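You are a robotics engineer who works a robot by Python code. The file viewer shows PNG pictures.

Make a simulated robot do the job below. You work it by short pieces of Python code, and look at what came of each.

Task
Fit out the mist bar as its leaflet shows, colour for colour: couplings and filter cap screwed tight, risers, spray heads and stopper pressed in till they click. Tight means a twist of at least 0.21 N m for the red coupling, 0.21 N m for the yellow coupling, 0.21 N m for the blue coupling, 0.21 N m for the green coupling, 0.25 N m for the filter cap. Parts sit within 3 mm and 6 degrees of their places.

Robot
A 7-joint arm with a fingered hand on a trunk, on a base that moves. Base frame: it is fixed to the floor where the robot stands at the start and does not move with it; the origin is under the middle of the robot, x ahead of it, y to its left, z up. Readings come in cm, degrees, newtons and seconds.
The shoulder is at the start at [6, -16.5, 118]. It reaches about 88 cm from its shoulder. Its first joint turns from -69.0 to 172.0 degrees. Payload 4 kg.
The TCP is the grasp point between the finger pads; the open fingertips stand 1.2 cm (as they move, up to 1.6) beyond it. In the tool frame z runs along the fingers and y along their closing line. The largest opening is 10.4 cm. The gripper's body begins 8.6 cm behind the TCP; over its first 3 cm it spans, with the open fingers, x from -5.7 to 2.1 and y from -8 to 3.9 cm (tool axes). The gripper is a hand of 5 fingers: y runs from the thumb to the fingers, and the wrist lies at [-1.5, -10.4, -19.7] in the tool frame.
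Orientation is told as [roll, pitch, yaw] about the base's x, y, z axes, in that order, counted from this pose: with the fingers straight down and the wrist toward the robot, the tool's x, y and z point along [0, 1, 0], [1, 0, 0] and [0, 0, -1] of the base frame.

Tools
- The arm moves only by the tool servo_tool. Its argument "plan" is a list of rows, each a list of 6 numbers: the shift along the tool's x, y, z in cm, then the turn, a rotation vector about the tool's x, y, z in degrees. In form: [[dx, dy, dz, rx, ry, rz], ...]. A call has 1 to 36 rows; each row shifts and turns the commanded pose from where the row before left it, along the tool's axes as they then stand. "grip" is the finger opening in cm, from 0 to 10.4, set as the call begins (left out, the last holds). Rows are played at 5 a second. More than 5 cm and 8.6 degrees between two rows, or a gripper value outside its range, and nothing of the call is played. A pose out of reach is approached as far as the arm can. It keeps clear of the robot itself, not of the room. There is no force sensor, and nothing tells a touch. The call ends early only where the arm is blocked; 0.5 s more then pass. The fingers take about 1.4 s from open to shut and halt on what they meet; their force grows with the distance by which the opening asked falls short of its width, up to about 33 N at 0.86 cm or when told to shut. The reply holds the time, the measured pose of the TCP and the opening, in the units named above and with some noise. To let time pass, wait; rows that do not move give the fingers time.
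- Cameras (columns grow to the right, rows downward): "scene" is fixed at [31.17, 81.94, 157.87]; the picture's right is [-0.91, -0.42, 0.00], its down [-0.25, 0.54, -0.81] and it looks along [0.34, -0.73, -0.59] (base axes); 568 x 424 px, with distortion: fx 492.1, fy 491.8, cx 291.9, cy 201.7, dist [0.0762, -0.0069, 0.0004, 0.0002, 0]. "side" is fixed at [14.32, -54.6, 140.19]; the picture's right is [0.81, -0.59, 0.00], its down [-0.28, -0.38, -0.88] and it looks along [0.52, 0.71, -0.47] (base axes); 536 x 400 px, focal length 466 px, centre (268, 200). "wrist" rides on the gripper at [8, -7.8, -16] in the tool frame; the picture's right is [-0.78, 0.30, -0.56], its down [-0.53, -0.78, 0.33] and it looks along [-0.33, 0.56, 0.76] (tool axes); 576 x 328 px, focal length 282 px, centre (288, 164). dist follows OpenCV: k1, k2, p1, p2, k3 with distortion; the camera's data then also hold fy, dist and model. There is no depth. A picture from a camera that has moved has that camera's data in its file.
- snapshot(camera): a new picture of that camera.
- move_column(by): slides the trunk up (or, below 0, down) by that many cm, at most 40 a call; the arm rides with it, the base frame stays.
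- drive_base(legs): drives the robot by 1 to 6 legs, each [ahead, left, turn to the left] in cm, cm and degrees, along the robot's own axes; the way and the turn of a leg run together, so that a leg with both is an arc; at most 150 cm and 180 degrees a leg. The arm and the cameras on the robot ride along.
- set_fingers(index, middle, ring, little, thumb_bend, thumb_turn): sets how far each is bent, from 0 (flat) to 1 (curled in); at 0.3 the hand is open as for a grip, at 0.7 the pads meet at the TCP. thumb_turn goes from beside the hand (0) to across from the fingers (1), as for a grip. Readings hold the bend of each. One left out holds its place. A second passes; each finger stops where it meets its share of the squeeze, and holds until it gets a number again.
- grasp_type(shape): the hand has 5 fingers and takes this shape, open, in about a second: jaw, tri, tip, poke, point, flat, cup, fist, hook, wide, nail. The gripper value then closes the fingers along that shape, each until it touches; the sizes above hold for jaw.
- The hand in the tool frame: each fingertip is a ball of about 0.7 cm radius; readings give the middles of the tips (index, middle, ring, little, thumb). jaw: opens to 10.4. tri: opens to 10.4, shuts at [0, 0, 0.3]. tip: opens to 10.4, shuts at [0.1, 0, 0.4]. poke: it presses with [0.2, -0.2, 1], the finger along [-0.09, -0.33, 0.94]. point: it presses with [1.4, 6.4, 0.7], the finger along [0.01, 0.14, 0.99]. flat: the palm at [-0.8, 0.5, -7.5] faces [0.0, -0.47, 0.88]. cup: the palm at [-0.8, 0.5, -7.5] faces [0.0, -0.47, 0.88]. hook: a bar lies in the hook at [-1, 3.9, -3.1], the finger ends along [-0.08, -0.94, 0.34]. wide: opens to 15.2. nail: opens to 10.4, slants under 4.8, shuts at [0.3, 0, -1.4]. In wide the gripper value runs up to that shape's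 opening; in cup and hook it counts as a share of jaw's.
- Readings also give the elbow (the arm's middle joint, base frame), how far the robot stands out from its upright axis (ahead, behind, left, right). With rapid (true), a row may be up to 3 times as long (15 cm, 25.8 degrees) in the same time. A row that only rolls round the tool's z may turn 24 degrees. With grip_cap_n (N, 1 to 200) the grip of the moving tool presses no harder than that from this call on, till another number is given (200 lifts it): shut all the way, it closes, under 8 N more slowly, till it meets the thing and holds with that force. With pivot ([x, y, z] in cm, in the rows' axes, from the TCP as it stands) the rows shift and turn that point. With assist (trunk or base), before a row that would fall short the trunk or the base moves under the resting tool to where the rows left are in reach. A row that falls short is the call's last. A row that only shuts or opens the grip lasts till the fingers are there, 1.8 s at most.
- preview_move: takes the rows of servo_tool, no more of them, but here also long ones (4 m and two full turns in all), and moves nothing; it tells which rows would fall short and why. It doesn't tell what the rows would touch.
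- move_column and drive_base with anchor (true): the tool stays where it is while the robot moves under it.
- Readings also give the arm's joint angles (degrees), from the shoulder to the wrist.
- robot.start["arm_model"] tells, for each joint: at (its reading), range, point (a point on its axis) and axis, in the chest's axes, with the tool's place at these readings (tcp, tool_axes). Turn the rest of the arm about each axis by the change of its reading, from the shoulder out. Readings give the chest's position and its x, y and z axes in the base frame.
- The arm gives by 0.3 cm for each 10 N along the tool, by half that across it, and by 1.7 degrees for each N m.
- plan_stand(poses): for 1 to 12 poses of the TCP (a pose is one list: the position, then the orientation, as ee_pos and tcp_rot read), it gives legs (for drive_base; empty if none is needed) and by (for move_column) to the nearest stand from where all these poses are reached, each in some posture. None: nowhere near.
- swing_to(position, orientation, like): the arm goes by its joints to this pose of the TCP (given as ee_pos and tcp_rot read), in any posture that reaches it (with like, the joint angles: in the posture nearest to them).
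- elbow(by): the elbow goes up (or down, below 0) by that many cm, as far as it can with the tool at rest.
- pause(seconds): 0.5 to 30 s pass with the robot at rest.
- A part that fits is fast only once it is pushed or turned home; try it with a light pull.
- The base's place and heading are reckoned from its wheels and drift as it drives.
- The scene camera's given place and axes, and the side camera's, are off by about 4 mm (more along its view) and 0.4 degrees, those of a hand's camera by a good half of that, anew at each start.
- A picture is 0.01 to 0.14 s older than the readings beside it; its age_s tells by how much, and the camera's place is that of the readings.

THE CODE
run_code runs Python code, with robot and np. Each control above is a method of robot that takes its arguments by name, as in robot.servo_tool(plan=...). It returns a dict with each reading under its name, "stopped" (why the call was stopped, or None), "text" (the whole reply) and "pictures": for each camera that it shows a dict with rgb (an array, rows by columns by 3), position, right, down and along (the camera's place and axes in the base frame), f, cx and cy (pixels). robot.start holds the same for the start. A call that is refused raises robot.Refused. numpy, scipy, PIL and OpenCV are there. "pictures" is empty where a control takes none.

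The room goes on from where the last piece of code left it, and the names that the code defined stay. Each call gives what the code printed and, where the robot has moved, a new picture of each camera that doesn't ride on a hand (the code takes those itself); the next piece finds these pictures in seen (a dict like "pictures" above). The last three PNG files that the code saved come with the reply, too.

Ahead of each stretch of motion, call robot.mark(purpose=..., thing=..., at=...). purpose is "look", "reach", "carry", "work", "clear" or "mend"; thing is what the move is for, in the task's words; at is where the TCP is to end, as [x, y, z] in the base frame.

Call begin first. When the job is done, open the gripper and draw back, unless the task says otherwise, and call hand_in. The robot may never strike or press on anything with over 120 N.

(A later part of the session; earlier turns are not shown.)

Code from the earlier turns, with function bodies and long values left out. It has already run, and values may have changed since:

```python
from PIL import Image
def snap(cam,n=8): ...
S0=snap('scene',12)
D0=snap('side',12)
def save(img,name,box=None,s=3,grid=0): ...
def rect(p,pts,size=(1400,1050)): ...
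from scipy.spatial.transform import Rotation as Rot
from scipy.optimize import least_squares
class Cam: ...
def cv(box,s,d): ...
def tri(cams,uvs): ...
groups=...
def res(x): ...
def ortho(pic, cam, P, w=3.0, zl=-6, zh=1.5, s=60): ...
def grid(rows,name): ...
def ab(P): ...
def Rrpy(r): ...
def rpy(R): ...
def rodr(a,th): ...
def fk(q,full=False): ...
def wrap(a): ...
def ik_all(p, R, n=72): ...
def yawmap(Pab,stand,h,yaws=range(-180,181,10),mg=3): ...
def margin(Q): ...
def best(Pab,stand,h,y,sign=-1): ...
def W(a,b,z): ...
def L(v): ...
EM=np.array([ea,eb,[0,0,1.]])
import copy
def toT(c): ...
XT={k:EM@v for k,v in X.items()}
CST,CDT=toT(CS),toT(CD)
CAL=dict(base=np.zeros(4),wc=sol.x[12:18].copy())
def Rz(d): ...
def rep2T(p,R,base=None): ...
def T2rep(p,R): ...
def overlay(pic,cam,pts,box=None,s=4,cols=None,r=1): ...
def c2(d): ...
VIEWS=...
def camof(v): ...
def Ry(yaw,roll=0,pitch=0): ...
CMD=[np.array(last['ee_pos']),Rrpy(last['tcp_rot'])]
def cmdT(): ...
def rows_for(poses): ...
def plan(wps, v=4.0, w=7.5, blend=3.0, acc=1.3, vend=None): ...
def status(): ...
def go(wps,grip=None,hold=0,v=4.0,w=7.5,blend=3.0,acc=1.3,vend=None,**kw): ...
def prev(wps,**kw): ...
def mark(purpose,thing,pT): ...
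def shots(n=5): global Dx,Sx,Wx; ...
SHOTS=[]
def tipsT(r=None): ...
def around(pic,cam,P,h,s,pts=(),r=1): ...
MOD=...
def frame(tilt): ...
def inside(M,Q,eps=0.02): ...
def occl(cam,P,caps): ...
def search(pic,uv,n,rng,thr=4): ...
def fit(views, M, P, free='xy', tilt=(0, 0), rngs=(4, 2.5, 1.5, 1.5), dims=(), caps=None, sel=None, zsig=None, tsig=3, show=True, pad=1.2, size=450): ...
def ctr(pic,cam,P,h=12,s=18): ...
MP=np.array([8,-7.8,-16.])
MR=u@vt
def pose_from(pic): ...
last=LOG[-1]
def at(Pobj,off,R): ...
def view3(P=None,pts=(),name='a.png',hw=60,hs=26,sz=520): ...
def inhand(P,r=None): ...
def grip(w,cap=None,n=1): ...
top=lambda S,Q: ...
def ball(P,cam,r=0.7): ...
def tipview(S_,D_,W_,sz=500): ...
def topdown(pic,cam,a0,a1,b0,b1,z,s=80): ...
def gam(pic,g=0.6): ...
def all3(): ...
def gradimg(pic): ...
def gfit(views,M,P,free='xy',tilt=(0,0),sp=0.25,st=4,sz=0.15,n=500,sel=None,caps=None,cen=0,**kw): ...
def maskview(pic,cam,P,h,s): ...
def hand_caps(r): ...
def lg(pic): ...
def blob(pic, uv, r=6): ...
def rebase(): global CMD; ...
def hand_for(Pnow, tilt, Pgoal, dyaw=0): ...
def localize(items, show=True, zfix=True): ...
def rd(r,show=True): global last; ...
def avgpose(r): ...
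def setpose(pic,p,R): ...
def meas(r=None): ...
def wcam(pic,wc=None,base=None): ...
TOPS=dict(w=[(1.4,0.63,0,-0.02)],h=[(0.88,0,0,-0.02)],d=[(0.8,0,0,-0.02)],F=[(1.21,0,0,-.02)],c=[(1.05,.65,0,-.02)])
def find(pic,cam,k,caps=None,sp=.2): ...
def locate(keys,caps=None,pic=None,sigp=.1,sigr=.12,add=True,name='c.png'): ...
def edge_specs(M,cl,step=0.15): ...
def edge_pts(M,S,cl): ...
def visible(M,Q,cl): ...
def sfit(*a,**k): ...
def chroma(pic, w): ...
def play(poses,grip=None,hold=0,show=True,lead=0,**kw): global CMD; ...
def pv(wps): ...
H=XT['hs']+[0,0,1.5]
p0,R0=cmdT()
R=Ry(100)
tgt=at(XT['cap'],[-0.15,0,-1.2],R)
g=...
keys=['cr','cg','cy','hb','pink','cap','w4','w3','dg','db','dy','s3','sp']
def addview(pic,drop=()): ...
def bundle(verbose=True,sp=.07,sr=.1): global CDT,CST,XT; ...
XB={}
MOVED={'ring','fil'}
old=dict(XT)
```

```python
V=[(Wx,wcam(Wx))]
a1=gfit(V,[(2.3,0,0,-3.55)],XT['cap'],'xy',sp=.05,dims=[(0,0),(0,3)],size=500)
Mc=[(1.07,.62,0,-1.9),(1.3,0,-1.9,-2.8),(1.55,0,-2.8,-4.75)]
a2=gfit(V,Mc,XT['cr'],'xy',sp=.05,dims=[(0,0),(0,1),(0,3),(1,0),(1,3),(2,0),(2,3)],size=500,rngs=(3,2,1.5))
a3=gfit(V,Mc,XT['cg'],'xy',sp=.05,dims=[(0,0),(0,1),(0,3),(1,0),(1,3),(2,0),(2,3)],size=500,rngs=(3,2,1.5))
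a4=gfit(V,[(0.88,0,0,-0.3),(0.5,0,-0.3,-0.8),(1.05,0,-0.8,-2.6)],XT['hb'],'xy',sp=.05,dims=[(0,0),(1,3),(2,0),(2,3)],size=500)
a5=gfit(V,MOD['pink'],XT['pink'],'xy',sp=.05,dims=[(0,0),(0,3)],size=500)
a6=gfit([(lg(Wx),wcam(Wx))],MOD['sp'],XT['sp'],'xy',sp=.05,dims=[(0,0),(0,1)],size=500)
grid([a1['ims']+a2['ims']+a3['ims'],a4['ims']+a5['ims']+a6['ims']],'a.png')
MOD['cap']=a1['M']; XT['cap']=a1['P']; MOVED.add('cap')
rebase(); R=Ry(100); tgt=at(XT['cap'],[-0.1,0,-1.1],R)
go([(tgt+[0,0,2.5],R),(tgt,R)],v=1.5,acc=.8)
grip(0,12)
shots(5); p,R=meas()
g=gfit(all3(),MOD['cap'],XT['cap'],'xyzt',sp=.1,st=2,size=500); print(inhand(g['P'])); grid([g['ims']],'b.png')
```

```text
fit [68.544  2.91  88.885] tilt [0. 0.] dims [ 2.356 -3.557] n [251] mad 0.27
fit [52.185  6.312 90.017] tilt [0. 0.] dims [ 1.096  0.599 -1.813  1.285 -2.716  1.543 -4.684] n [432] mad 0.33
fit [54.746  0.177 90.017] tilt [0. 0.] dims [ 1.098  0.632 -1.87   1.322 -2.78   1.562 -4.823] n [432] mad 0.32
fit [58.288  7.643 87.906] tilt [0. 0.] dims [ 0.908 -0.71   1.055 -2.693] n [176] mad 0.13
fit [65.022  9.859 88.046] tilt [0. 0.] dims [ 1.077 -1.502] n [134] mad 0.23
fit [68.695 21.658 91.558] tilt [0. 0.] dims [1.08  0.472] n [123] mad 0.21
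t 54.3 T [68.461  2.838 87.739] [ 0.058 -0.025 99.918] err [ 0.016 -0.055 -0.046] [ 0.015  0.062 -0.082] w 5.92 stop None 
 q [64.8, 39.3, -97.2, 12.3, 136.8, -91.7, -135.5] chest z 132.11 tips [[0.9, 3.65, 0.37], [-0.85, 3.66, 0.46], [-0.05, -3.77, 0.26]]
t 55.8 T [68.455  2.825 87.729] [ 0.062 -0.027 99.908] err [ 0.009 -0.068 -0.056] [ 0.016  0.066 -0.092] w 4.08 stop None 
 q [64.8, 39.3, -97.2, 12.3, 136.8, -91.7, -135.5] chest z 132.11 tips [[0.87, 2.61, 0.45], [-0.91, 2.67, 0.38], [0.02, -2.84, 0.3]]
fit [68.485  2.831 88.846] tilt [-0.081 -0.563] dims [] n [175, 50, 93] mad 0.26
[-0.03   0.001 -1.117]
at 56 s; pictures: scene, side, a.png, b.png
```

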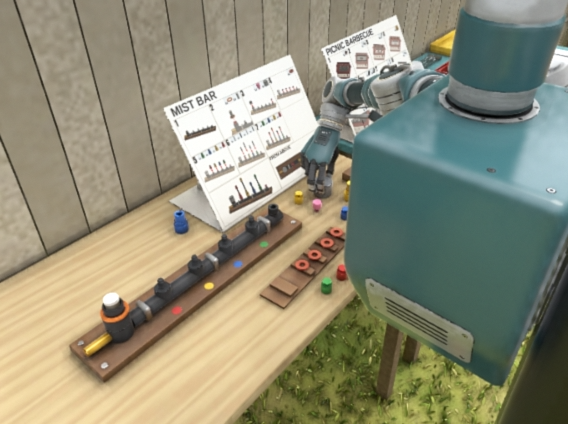

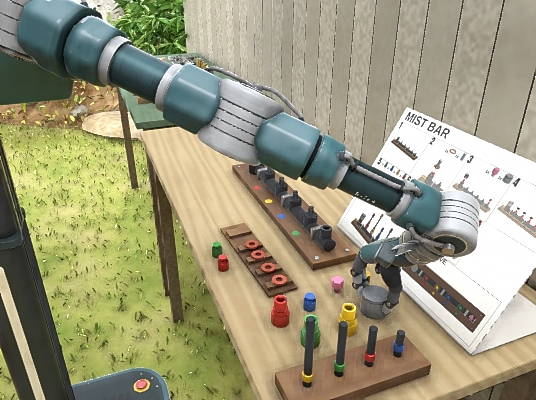

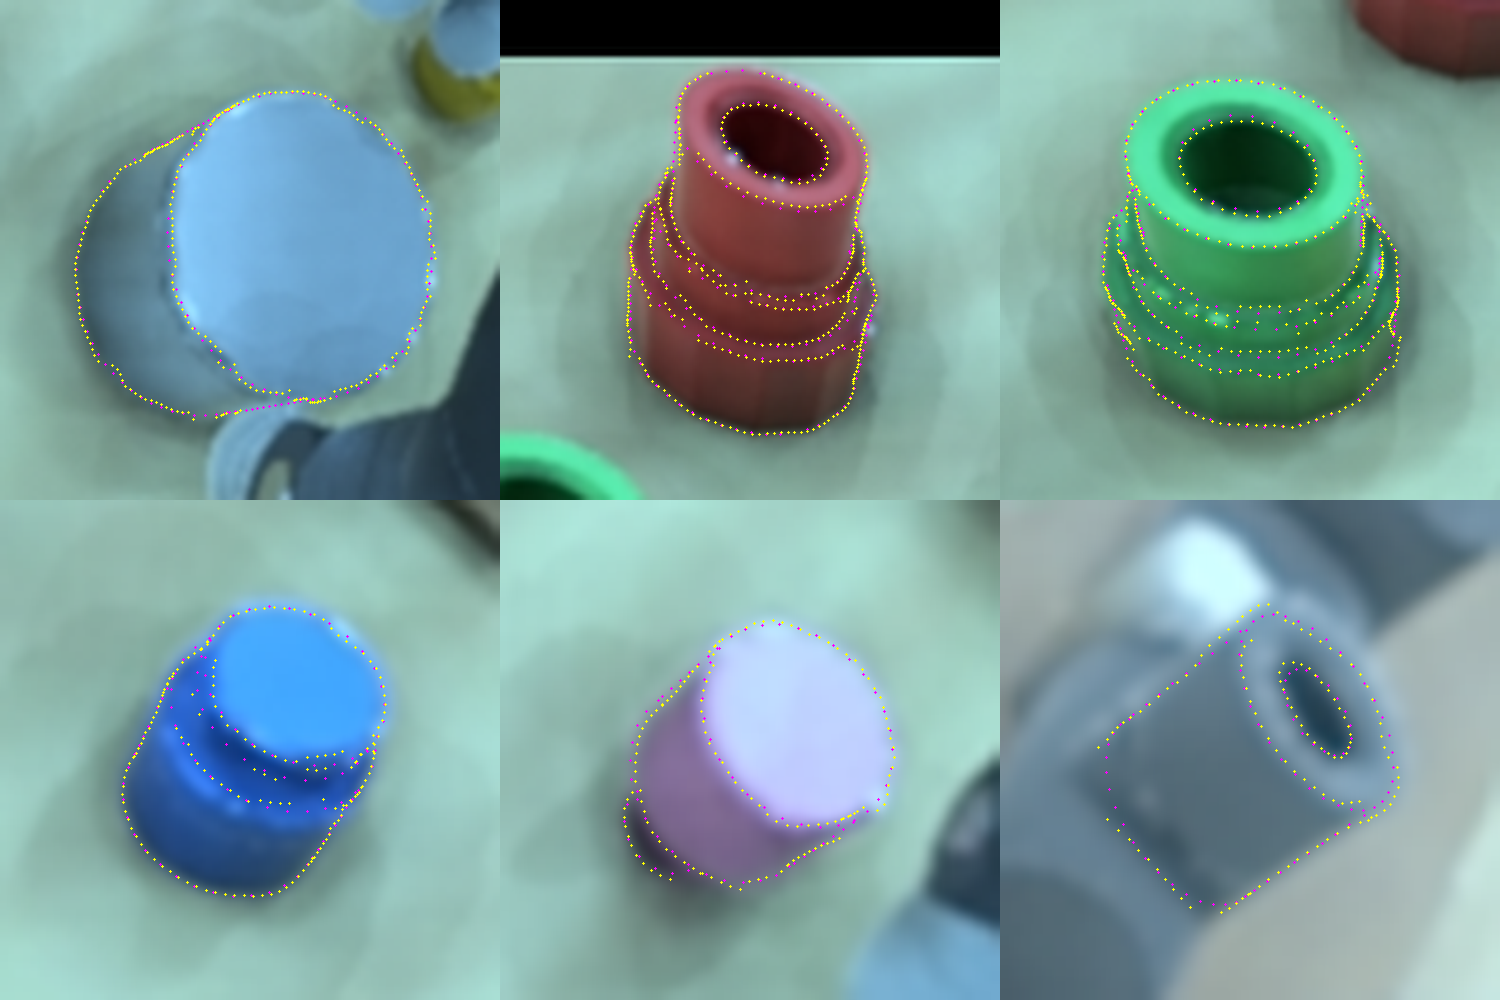

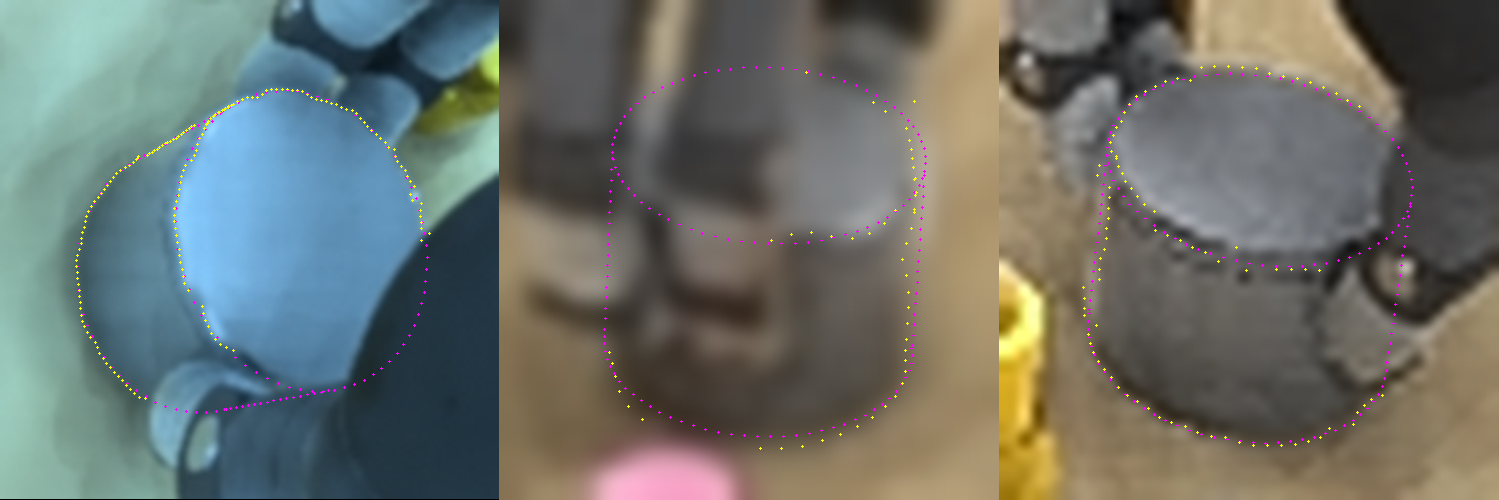

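```python
off=np.array([-0.03,0,-1.12]); p0,R0=cmdT(); R=Ry(120)
tgt=at(XT['hs']+[0,0,0.6+3.56],off,R)
mark('carry','filter cap',tgt-[0,0,1.5])
wp=[(p0+[0,0,6],R0),(p0+[-2,12,14],Ry(102)),(tgt+[-.5,-3,5.5],R),(tgt+[0,0,3],R),(tgt,R)]
prev(wp,v=4.8,vend=.6,blend=2.5)
go(wp,v=4.8,vend=.6,blend=2.5)
shots(6); p,R=meas()
Image.fromarray(overlay(Wx,wcam(Wx),[np.array(list(XT.values())),tipsT()],(100,100,400,328),4.5,r=2)).save('a.png')
g=gfit(all3(),MOD['cap'],p+R@off,'xyzt',sp=.1,st=2,size=500); print(inhand(g['P'])); grid([g['ims']],'b.png')
```

```text
every row is in reach
fingertips at the last pose, as now bent (base frame): [[80.7, 44.3, 97.4], [82.4, 44.9, 97.4], [84.8, 42.0, 103.6], [85.9, 42.2, 104.3], [83.0, 39.2, 97.5]]
t 61.1 T [68.533 62.168 97.726] [  0.234  -0.42  119.74 ] err [-0.033  0.06   0.196] [ 0.248  0.412 -0.259] w 3.89 stop None 
 q [79.3, 3.5, -99.5, 57.5, 123.9, -63.4, -78.1] chest z 132.28 tips [[0.93, 2.45, 0.37], [-0.9, 2.59, 0.34], [0.02, -2.84, 0.3]]
fit [68.646 62.175 98.764] tilt [-0.004  0.381] dims [] n [179, 77, 67] mad 0.22
[-0.097 -0.042 -1.039]
at 61 s; pictures: scene, side, a.png, b.png
```

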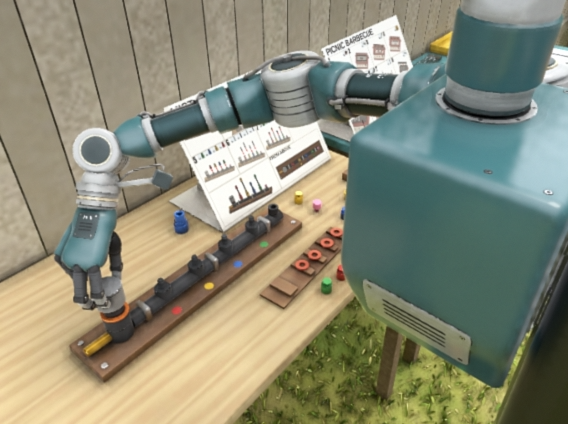

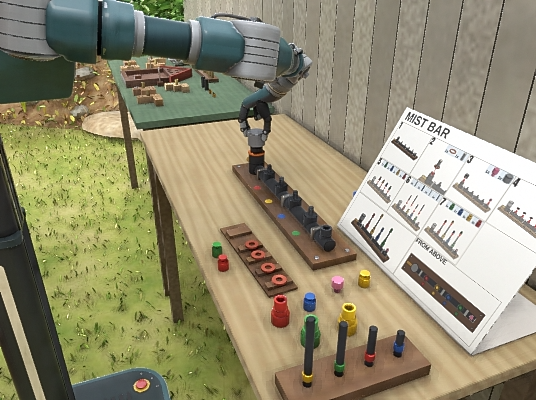

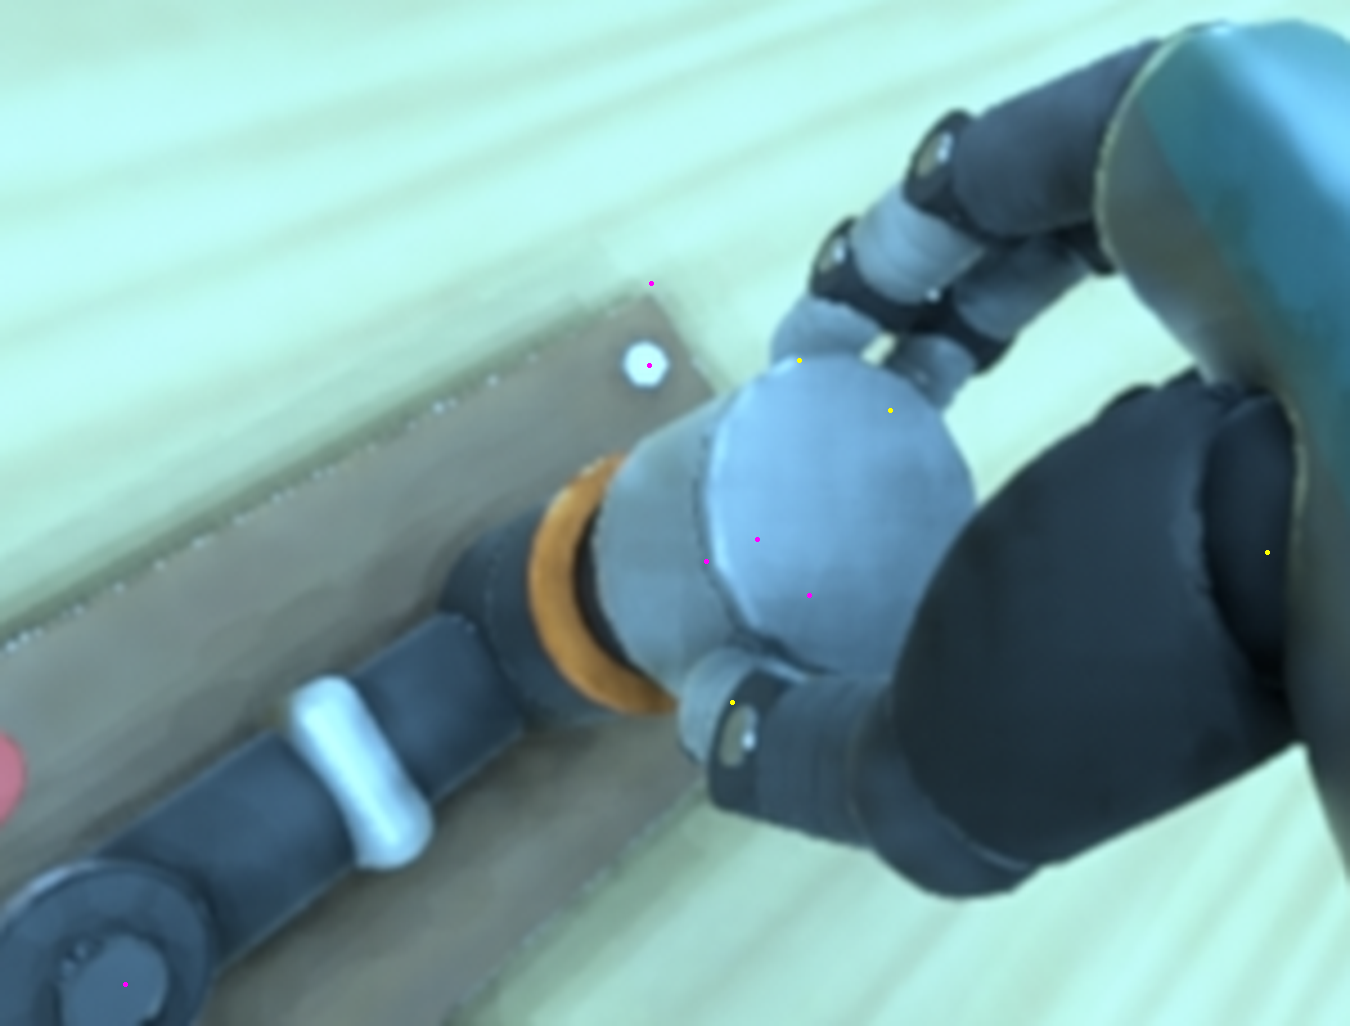

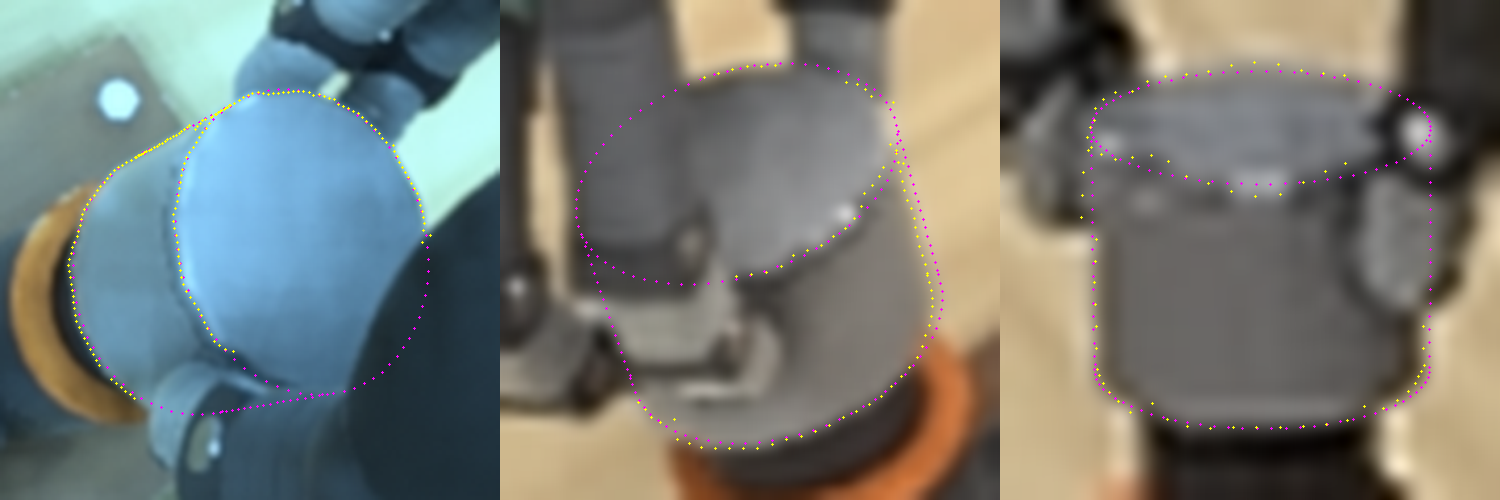

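```python
MOD['port']=[(0.5,0,0,-1.9),(1.35,0,-1.9,-3.0)]
fp=gfit([(lg(Wx),wcam(Wx)),(lg(S0),CST),(lg(D0),CDT)],MOD['port'],XT['pr'],'xyz',sp=.05,sz=.05,dims=[(0,0),(0,3),(1,0)],sel=lambda S,Q:Q[:,2]>-2.4,size=500)
locate(['s2','pr']); p,R=meas()
g=gfit(all3(),MOD['cap'],p+R@off,'xyzt',sp=.1,st=2,size=500); print(inhand(g['P']))
gr=sfit(all3(),MOD['ring'],XT['hs']+[0,0,-1.35],'xyz',sp=.1,size=500,caps=hand_caps(last)+[(g['P']-[0,0,1],g['P']-[0,0,2.3],2.7),(XT['hs'],XT['hs']-[0,0,.3],1.7)])
grid([fp['ims'],gr['ims']],'b.png')
```

```text
fit [68.577 52.613 92.882] tilt [0. 0.] dims [ 0.52  -1.959  1.436] n [101, 67, 49] mad 0.24
located [68.618 62.227 97.753] [  0.234  -0.424 119.783] shift [0.085 0.058 0.028 0.003 0.002 0.043] res {'s2': 0.09, 'pr': 0.15}
  minus cmd [0.052 0.118 0.224] [ 0.251  0.414 -0.216]
fit [68.73  62.271 98.732] tilt [-0.018  0.364] dims [] n [177, 84, 67] mad 0.22
[-0.115 -0.009 -0.979]
fit [68.639 62.13  93.096] tilt [0. 0.] dims [] n [116, 72, 52] mad 0.20
at 61 s; pictures: c.png, b.png
```

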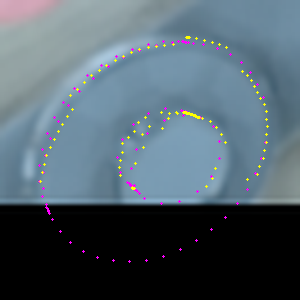

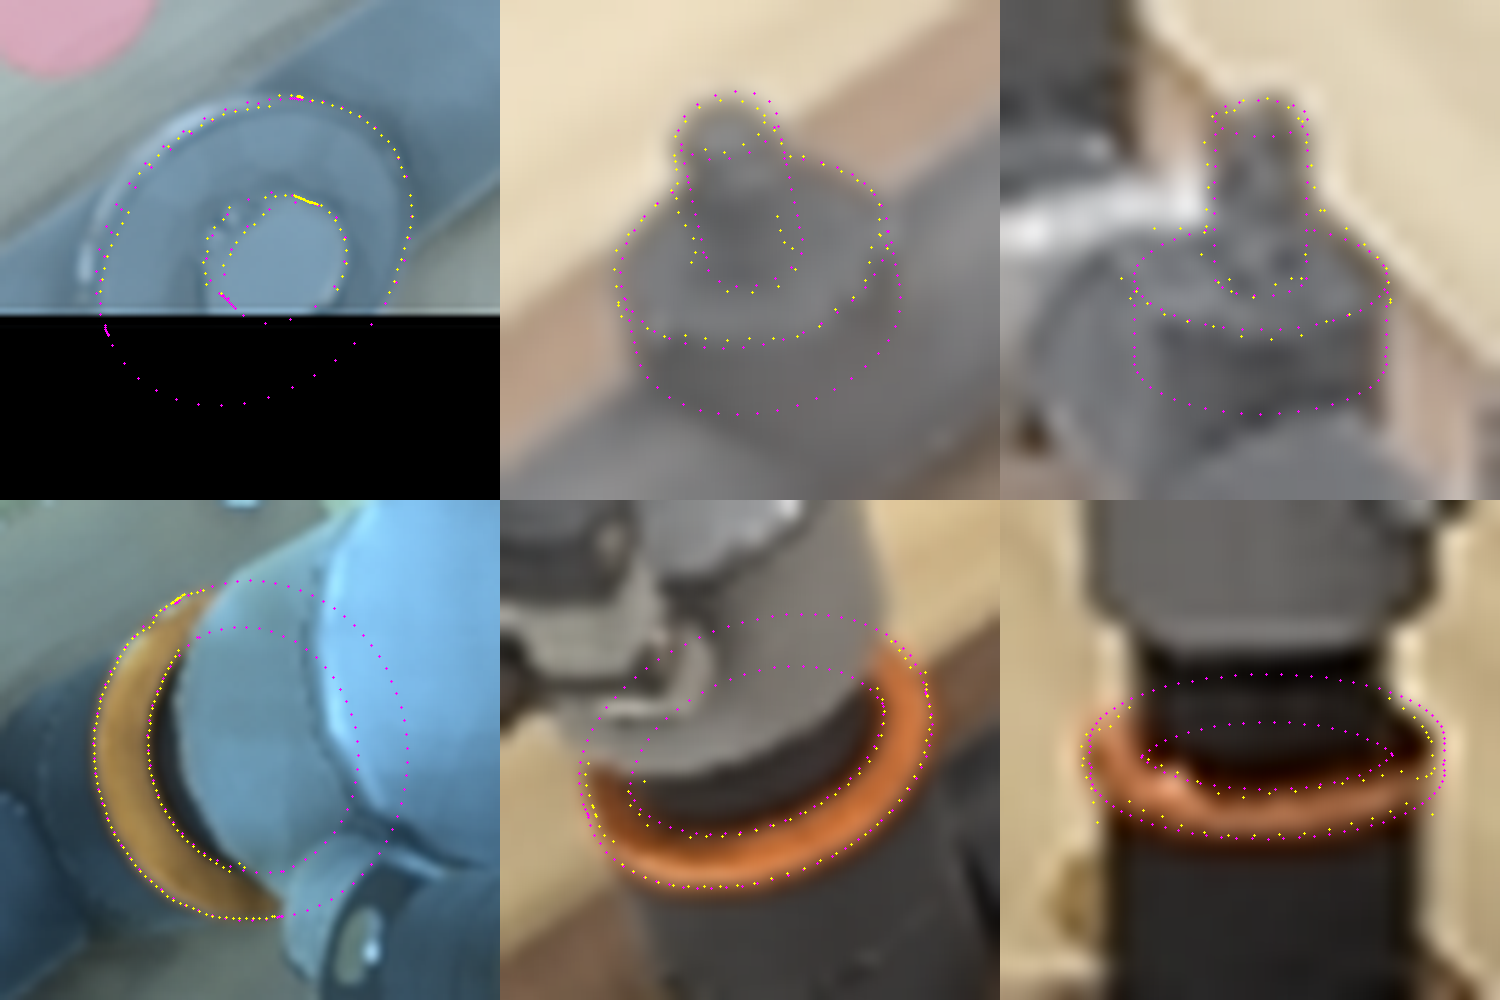

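```python
rebase(); HS=np.array([68.61,62.125,0]); Pn=g['P']+[-.01,-.02,0.02]
a=hand_for(Pn,g['tilt'],HS+[0,0,98.3]); b=hand_for(Pn,g['tilt'],HS+[0,0,97.15]); off=inhand(Pn)
go([a,b],v=0.4,acc=.3,blend=.1)
def capfit(z,loc=('s2','pr')):
    shots(5)
    if loc: locate(list(loc),name=None)
    g=gfit(all3(),MOD['cap'],HS+[0,0,z],'xyzt',sp=.07,sz=.25,st=1.5,size=500); print('in hand',inhand(g['P'])); grid([g['ims']],'b.png'); return g
g=capfit(97.3)
```

```text
t 62.7 T [68.485 62.07  96.452] [ -0.389  -0.046 119.744] err [-0.029 -0.031  0.301] [-0.036 -0.363 -0.041] w 3.86 stop None 
 q [78.0, 3.3, -99.4, 57.0, 122.7, -62.5, -78.9] chest z 132.23 tips [[0.93, 2.45, 0.37], [-0.86, 2.63, 0.37], [0.02, -2.84, 0.3]]
located [68.496 62.2   96.432] [ -0.425  -0.047 119.64 ] shift [ 0.01   0.13  -0.02   0.019 -0.031 -0.104] res {'s2': 0.32, 'pr': 0.23}
  minus cmd [-0.019  0.1    0.281] [-0.018 -0.394 -0.145]
fit [68.581 62.142 97.58 ] tilt [-0.572  0.189] dims [] n [179, 79, 66] mad 0.19
in hand [-0.053 -0.092 -1.148]
at 63 s; pictures: scene, side, b.png
```

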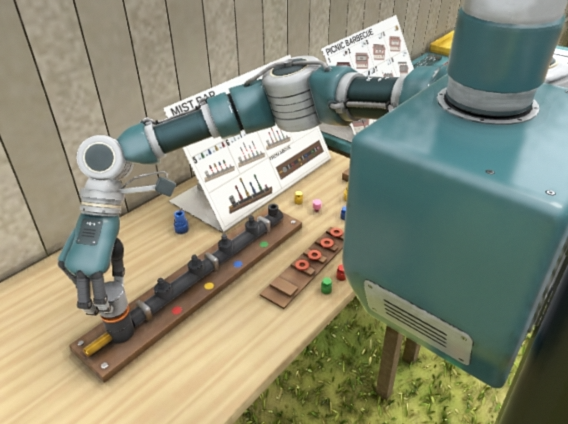

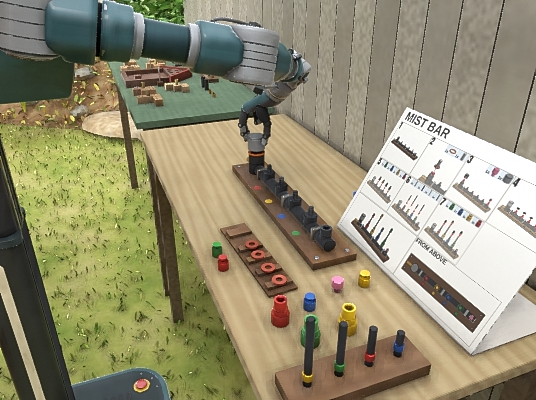

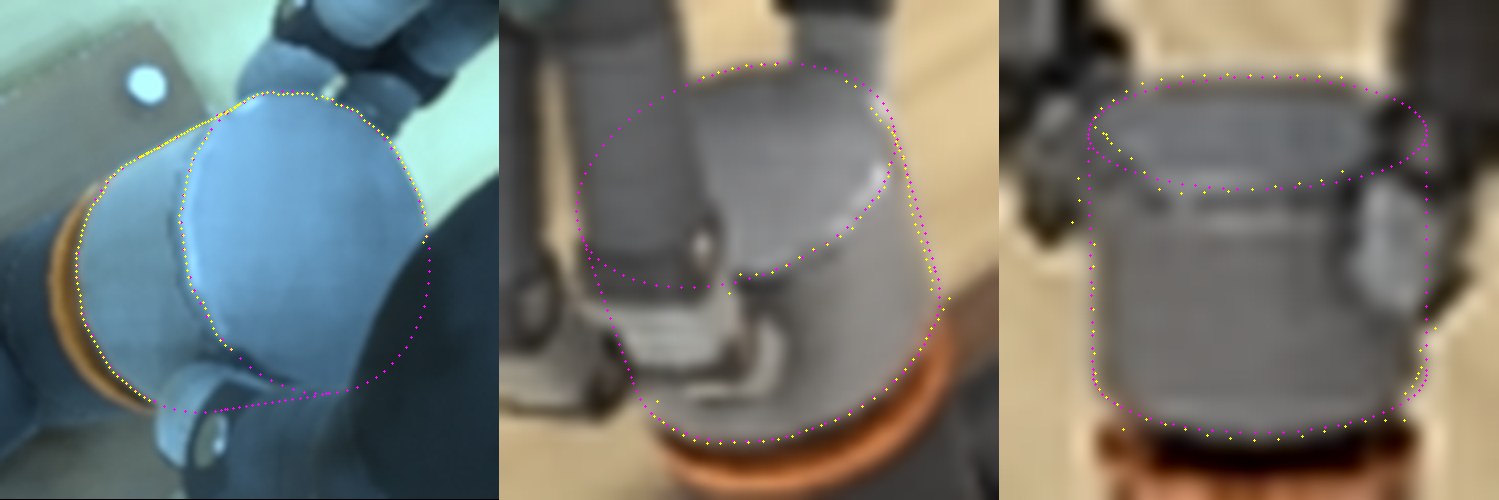

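```python
def arc(C,deg,dz=0,w=8.4,acc=3.5):
    p0,R0=cmdT(); S=abs(deg); n=1
    while True:
        st=np.array([min(w,acc*(k+0.8),acc*(n-k-0.2)) for k in range(n)])
        if st.sum()>=S: break
        n+=1
    C=np.array([C[0],C[1],0.])
    return [(C+Rz(deg*f)@(p0-C)+[0,0,dz*f],Rz(deg*f)@R0) for f in np.cumsum(st)/st.sum()]
mark('work','filter cap',cmdT()[0])
ps=arc(HS,-150,-0.05); print(len(ps),robot.preview_move(plan=rows_for(ps)[0])['text'][:60])
play(ps)
g=capfit(97.35,None); view3()
```

```text
20 every row is in reach
fingertips at the last pose, as now be
t 66.9 T [68.72  62.192 96.43 ] [  0.43   -0.597 -29.842] err [ 0.04  -0.002  0.329] [ 0.282 -0.554  0.377] w 3.91 stop None 
 q [69.9, -5.2, -94.6, 78.0, 36.5, -99.1, 114.1] chest z 132.07 tips [[0.84, 2.57, 0.35], [-0.93, 2.67, 0.36], [0.02, -2.84, 0.3]]
fit [68.686 62.137 97.371] tilt [ 0.073 -1.081] dims [] n [154, 110, 73] mad 0.23
in hand [-0.058  0.008 -0.942]
at 67 s; pictures: scene, side, b.png, a.png
```

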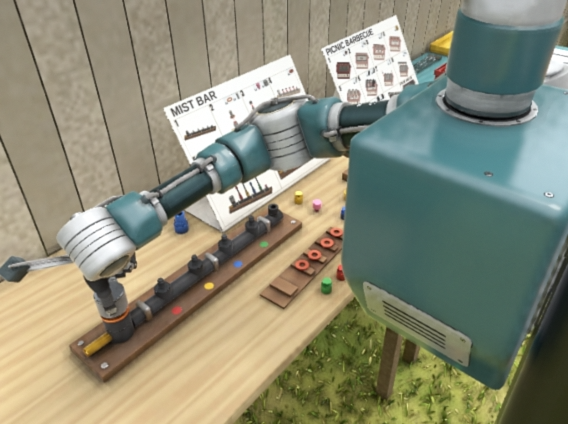

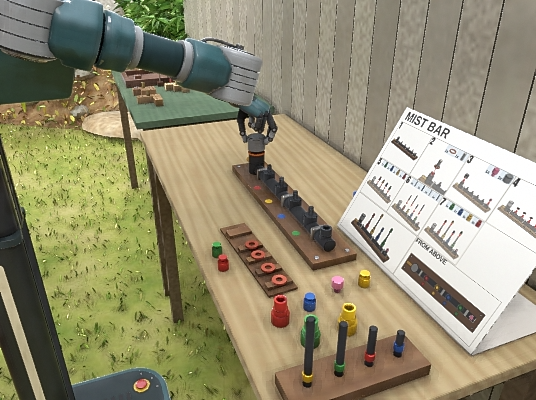

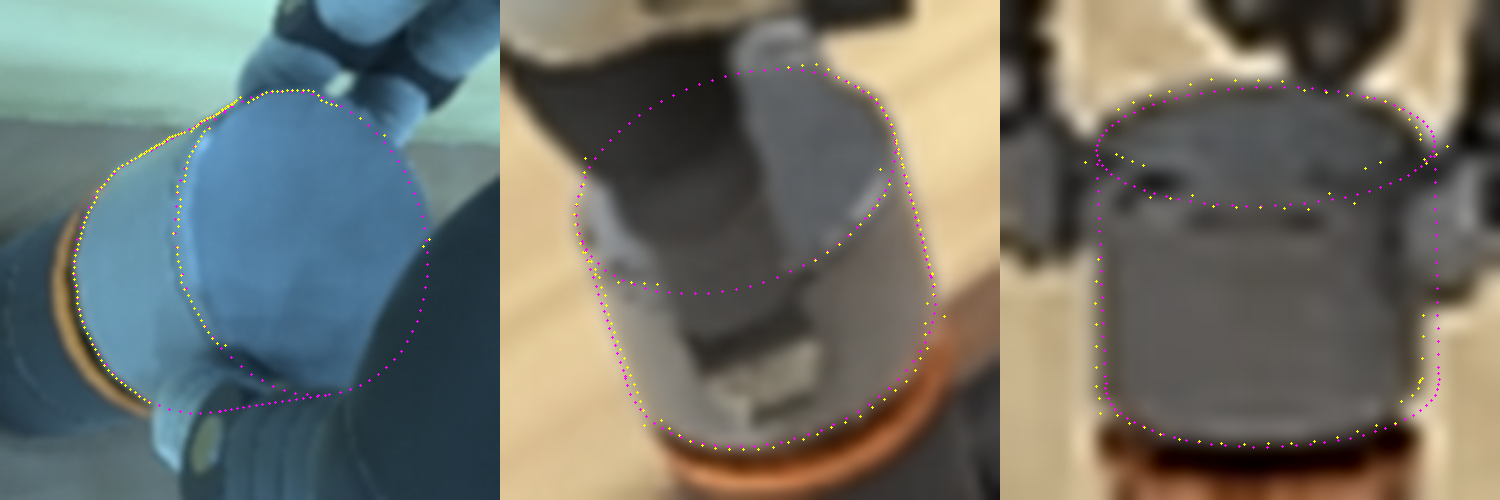

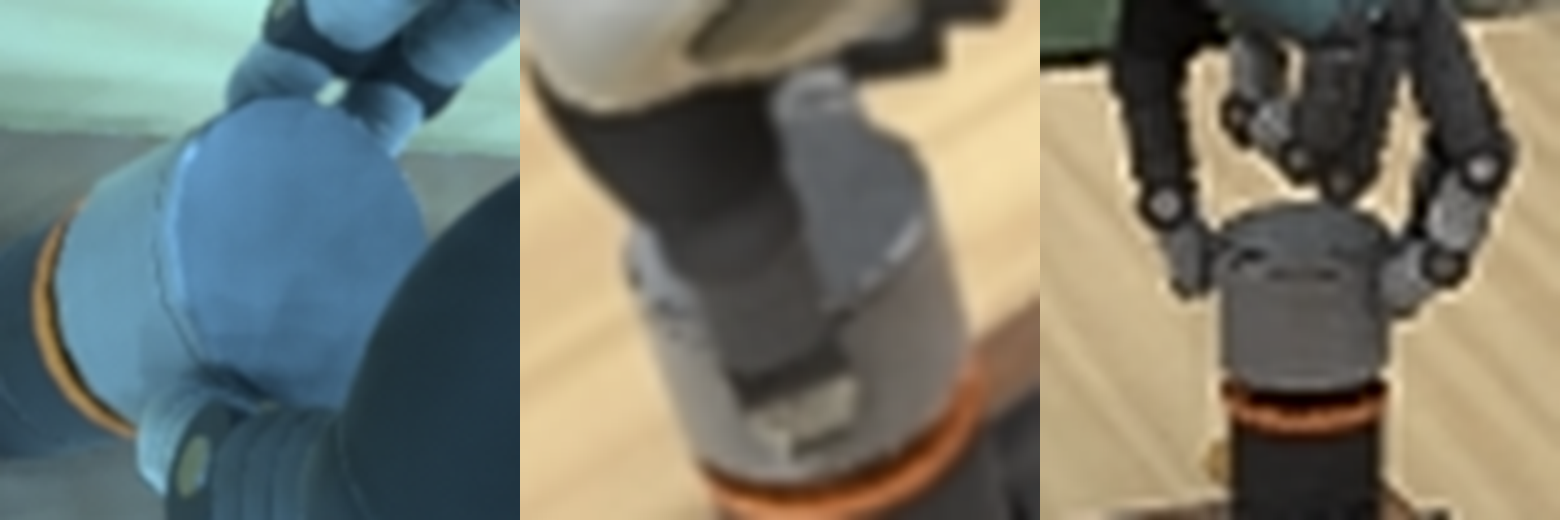

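```python
def zfit(M,C,z,views=None,sel=None,sz=.25,**k):
    return gfit(views or all3()[1:],M,[C[0],C[1],z],'z',sz=sz,n=160,size=500,show=False,sel=sel,**k)
print([zfit(MOD['cap'],HS,97.45,[(s[0],CST),(s[1],CDT)])['P'][2] for s in SHOTS[-2:]])
def roll(deg,w=20,acc=9):
    p0,R0=cmdT(); S=abs(deg); n=1
    while True:
        st=np.array([min(w,acc*(k+0.8),acc*(n-k-0.2)) for k in range(n)])
        if st.sum()>=S: break
        n+=1
    return [(p0,R0@Rz(-deg*f)) for f in np.cumsum(st)/st.sum()]
def playroll(deg,**kw):
    global CMD
    rows,end=rows_for(roll(deg)); rows=[[0.,0.,0.,0.,0.,r[5]] for r in rows]
    r=robot.servo_tool(plan=rows,**kw); CMD=list(end); return rd(r)
grip(5.6)
playroll(150)
```

```text
[np.float64(97.54868595963198), np.float64(97.40471656808991)]
t 68.4 T [68.592 62.289 96.135] [  0.267  -0.502 -29.879] err [-0.088  0.095  0.035] [ 0.189 -0.391  0.338] w 5.64 stop None 
 q [69.7, -5.3, -94.8, 78.0, 36.4, -99.2, 114.3] chest z 132.06 tips [[0.85, 3.53, 0.33], [-0.81, 3.53, 0.42], [0.03, -3.69, 0.26]]
t 71.0 T [68.573 62.087 96.219] [ -0.398   0.347 120.209] err [-0.107 -0.107  0.118] [ 0.107 -0.341  0.427] w 5.57 stop None 
 q [72.0, 3.4, -87.8, 56.8, 109.9, -68.4, -76.0] chest z 132.11 tips [[0.85, 3.53, 0.33], [-0.81, 3.53, 0.42], [-0.02, -3.65, 0.39]]
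at 71 s; pictures: scene, side
```

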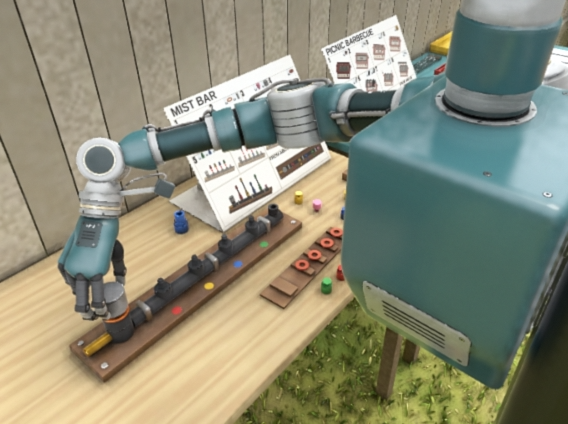

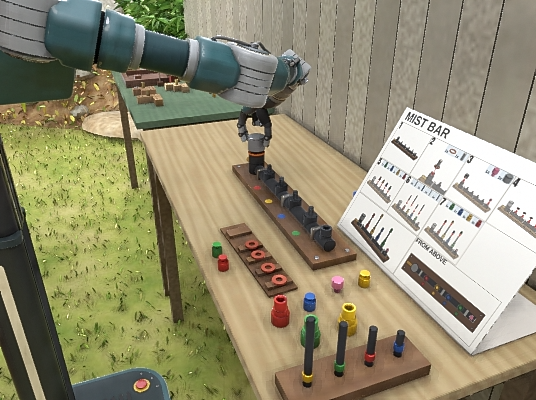

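```python
def yawof(r): return rpy(rep2T(*avgpose(r))[1])[2]
def stroke(C,deg,capN,wopen,dz,M,z):
    grip(0,capN)
    play(arc(C,-deg,dz)); a=last
    shots(4); zz=zfit(M,C,z)
    grip(wopen); b=last
    print('==> top z %.2f'%zz['P'][2],'spring back %.2f deg -> %.2f N m'%(yawof(a)-yawof(b),(yawof(a)-yawof(b))/1.7),'axial %.2f'%(meas(a)[0][2]-meas(b)[0][2]))
    return zz,(yawof(a)-yawof(b))/1.7
zz,tq=stroke(HS,150,13,5.6,-0.2,MOD['cap'],97.25)
if tq<0.12:
    playroll(150); zz,tq=stroke(HS,150,13,5.6,-0.2,MOD['cap'],zz['P'][2]-.15)
grid([zz['ims']],'b.png')
```

```text
t 72.5 T [68.578 62.206 96.11 ] [ -0.426   0.432 119.992] err [-0.102  0.012  0.009] [ 0.047 -0.407  0.21 ] w 3.99 stop None 
 q [72.0, 3.5, -87.9, 56.9, 109.8, -68.2, -75.7] chest z 132.11 tips [[0.93, 2.59, 0.44], [-0.93, 2.62, 0.32], [0.0, -2.83, 0.35]]
t 76.9 T [68.66  62.002 95.975] [  0.412  -0.419 -30.255] err [ 0.076 -0.028  0.074] [ 0.052 -0.827 -0.038] w 3.92 stop None 
 q [66.8, -4.8, -91.4, 78.2, 32.5, -100.9, 112.2] chest z 132.11 tips [[0.89, 2.7, 0.41], [-0.93, 2.62, 0.32], [0.08, -2.79, 0.26]]
t 78.4 T [68.534 61.981 95.873] [  0.108  -0.359 -30.105] err [-0.05  -0.05  -0.028] [-0.179 -0.623  0.111] w 5.65 stop None 
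 q [66.7, -5.0, -91.3, 78.1, 32.6, -101.0, 112.0] chest z 132.15 tips [[0.79, 3.45, 0.41], [-0.98, 3.54, 0.43], [0.0, -3.53, 0.35]]
==> top z 97.30 spring back -0.15 deg -> -0.09 N m axial 0.10
t 81.0 T [68.513 61.914 95.917] [  0.094  -0.044 119.927] err [-0.071 -0.117  0.016] [-0.101 -0.154  0.142] w 5.65 stop None 
 q [71.4, 3.5, -87.3, 56.4, 109.9, -68.7, -76.2] chest z 132.26 tips [[0.79, 3.45, 0.41], [-0.98, 3.54, 0.43], [0.0, -3.53, 0.35]]
t 82.5 T [68.505 61.957 95.854] [  0.148   0.22  120.009] err [-0.078 -0.073 -0.047] [-0.356 -0.239  0.225] w 4.05 stop None 
 q [71.5, 3.4, -87.5, 56.3, 109.8, -68.7, -76.1] chest z 132.26 tips [[0.85, 2.56, 0.41], [-0.98, 2.8, 0.46], [0.01, -2.8, 0.31]]
t 86.8 T [68.75  62.198 95.921] [  0.397  -1.004 -30.036] err [ 0.165 -0.022  0.221] [-0.209 -0.798  0.182] w 3.96 stop None 
 q [65.4, -5.3, -89.9, 77.9, 30.0, -101.6, 110.8] chest z 131.9 tips [[0.87, 2.72, 0.4], [-0.98, 2.8, 0.46], [0.09, -2.69, 0.31]]
t 88.3 T [68.537 62.257 95.688] [  0.548  -0.541 -30.132] err [-0.048  0.037 -0.013] [ 0.153 -0.474  0.086] w 5.63 stop None 
 q [65.2, -5.2, -89.7, 77.9, 30.3, -101.5, 110.9] chest z 132.02 tips [[0.78, 3.53, 0.34], [-0.87, 3.56, 0.42], [0.02, -3.56, 0.29]]
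==> top z 96.76 spring back 0.10 deg -> 0.06 N m axial 0.23
at 88 s; pictures: scene, side, b.png
```

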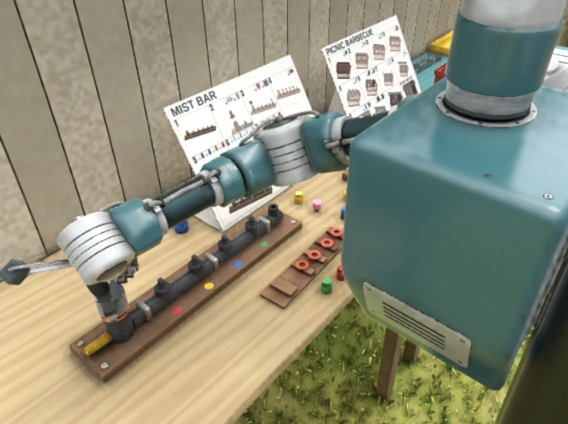

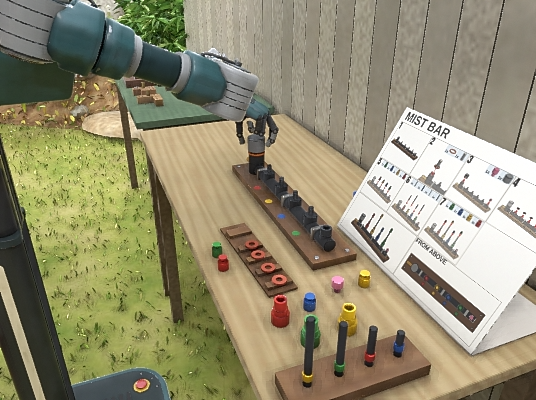

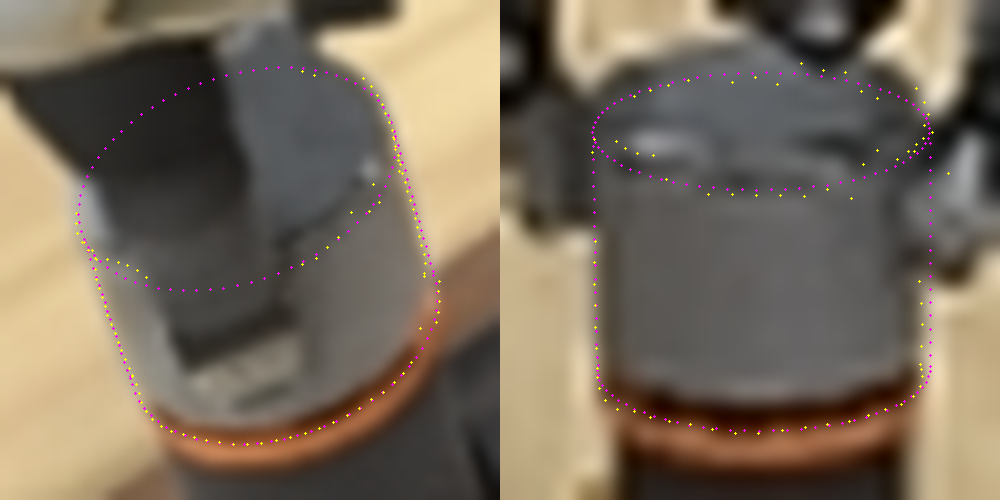

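```python
def rebase(fr=0.35,pos=True):
    global CMD
    p,R=T2rep(*meas()); rv=Rot.from_matrix(R@CMD[1].T).as_rotvec()
    CMD=[p if pos else CMD[0],Rot.from_rotvec(rv*fr).as_matrix()@CMD[1]]
CMD[1]=EM.T@Rot.from_rotvec(np.radians([0.03,-0.4,0.2])).as_matrix()@EM@CMD[1]; CMD[0]=CMD[0]+EM.T@[-0.07,-0.02,0.02]
def windback(p,R,**kw):
    # one row that also squares the hand, then pure rolls, ending at (p,R)
    global CMD
    p0,R0=cmdT(); deg=-np.degrees(np.arctan2((R0.T@R)[1,0],(R0.T@R)[0,0])); deg=deg%360 if deg<-90 else deg
    n=int(np.ceil((deg-7-9-16)/22)); st=[7,16]+[(deg-32)/n]*n+[9]; f=np.cumsum(st)
    rows,end=rows_for([(p,R@Rz(deg-x)) for x in f]); rows=rows[:1]+[[0.,0.,0.,0.,0.,r[5]] for r in rows[1:]]
    r=robot.servo_tool(plan=rows,**kw); CMD=list(end); return rd(r)
def zfit(M,C,z,views=None,sel=None,sz=.07,**k):
    return gfit(views or all3()[1:],M,[C[0],C[1],z],'z',sz=sz,n=160,size=500,show=False,sel=sel,**k)
print([zfit(MOD['cap'],HS,z,[(s[0],CST),(s[1],CDT)])['P'][2] for s,z in zip(SHOTS[-4:],[97.55,97.42,97.3,97.17])])
H=HS+[0,0,96]
pv([(H,Ry(50)),(H,Ry(132)),(H,Ry(50)),(H,Ry(-42)),(H,Ry(50)),(H,Ry(132))])
```

```text
[np.float64(97.54868005523247), np.float64(97.40470392585559), np.float64(97.29682499764927), np.float64(97.16841944806843)]
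20 every row is in reach
at 88 s; pictures: scene, side
```

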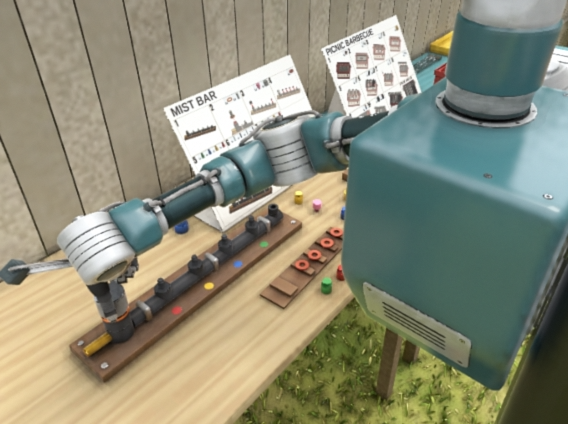

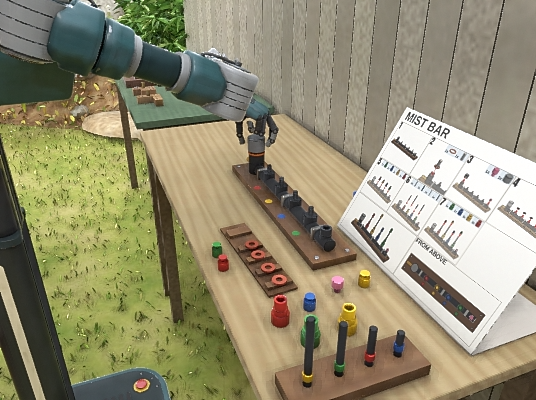

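```python
z=97.17
for i in range(3):
    R=Ry(130); windback(at(HS+[0,0,z],[-0.04,0,-1.25],R),R)
    zz,tq=stroke(HS,170,13,5.6,-0.15,MOD['cap'],z-.12); dz=z-zz['P'][2]; z=zz['P'][2]
    if tq>0.2 or dz<0.08: break
grid([zz['ims']],'b.png'); view3()
```

```text
t 90.9 T [68.473 62.117 96.072] [  0.1    -0.332 129.903] err [-0.107  0.018  0.152] [ 0.19   0.29  -0.096] w 5.63 stop None 
 q [70.9, -1.0, -84.7, 48.6, 109.6, -77.2, -87.2] chest z 132.19 tips [[0.78, 3.53, 0.34], [-0.87, 3.56, 0.42], [0.02, -3.56, 0.29]]
t 92.2 T [68.542 62.171 95.988] [  0.194   0.018 129.782] err [-0.037  0.072  0.068] [-0.138  0.137 -0.218] w 4.07 stop None 
 q [71.1, -1.1, -84.8, 48.5, 109.4, -77.2, -86.9] chest z 132.19 tips [[0.86, 2.45, 0.39], [-0.88, 2.56, 0.37], [0.02, -3.05, 0.19]]
t 97.1 T [68.768 62.254 95.935] [  0.122  -0.182 -39.988] err [0.132 0.098 0.165] [-0.023 -0.218  0.013] w 3.9 stop None 
 q [65.5, -8.5, -89.1, 71.9, 32.7, -105.2, 117.1] chest z 132.15 tips [[0.86, 2.45, 0.39], [-0.91, 2.52, 0.47], [-0.02, -2.85, 0.32]]
t 98.6 T [68.561 62.347 95.741] [  0.096  -0.172 -39.839] err [-0.075  0.191 -0.029] [-0.036 -0.193  0.161] w 5.59 stop None 
 q [65.4, -8.6, -89.1, 71.9, 32.7, -105.2, 117.3] chest z 131.93 tips [[0.93, 3.55, 0.44], [-0.83, 3.48, 0.42], [-0.06, -3.64, 0.28]]
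==> top z 96.94 spring back -0.15 deg -> -0.09 N m axial 0.19
t 101.5 T [68.639 62.085 95.673] [  0.064  -0.069 129.762] err [ 0.06  -0.015 -0.015] [ 0.012  0.093 -0.238] w 5.56 stop None 
 q [72.8, -1.2, -89.3, 48.0, 114.0, -75.2, -88.1] chest z 131.93 tips [[0.93, 3.55, 0.44], [-0.83, 3.48, 0.42], [-0.06, -3.64, 0.28]]
t 103.0 T [68.67  62.076 95.673] [  0.085   0.031 129.75 ] err [ 0.091 -0.023 -0.015] [-0.079  0.045 -0.25 ] w 3.93 stop None 
 q [72.8, -1.2, -89.3, 48.1, 113.9, -75.2, -88.0] chest z 131.93 tips [[0.87, 2.63, 0.47], [-0.88, 2.64, 0.32], [-0.02, -2.86, 0.33]]
t 108.0 T [68.823 62.119 95.541] [  0.233  -0.508 -40.308] err [ 0.188 -0.037  0.003] [-0.149 -0.539 -0.307] w 3.9 stop None 
 q [65.6, -8.6, -89.8, 71.6, 32.9, -105.1, 117.9] chest z 131.92 tips [[0.87, 2.63, 0.47], [-0.88, 2.64, 0.32], [0.02, -2.9, 0.3]]
t 109.5 T [68.66  62.349 95.491] [  0.039  -0.265 -40.194] err [ 0.025  0.193 -0.047] [-0.141 -0.228 -0.194] w 5.57 stop None 
 q [65.6, -8.9, -89.7, 71.3, 33.1, -105.0, 117.7] chest z 131.99 tips [[0.94, 3.52, 0.37], [-0.89, 3.49, 0.49], [0.03, -3.58, 0.32]]
==> top z 96.86 spring back -0.11 deg -> -0.07 N m axial 0.05
at 109 s; pictures: scene, side, b.png, a.png
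```

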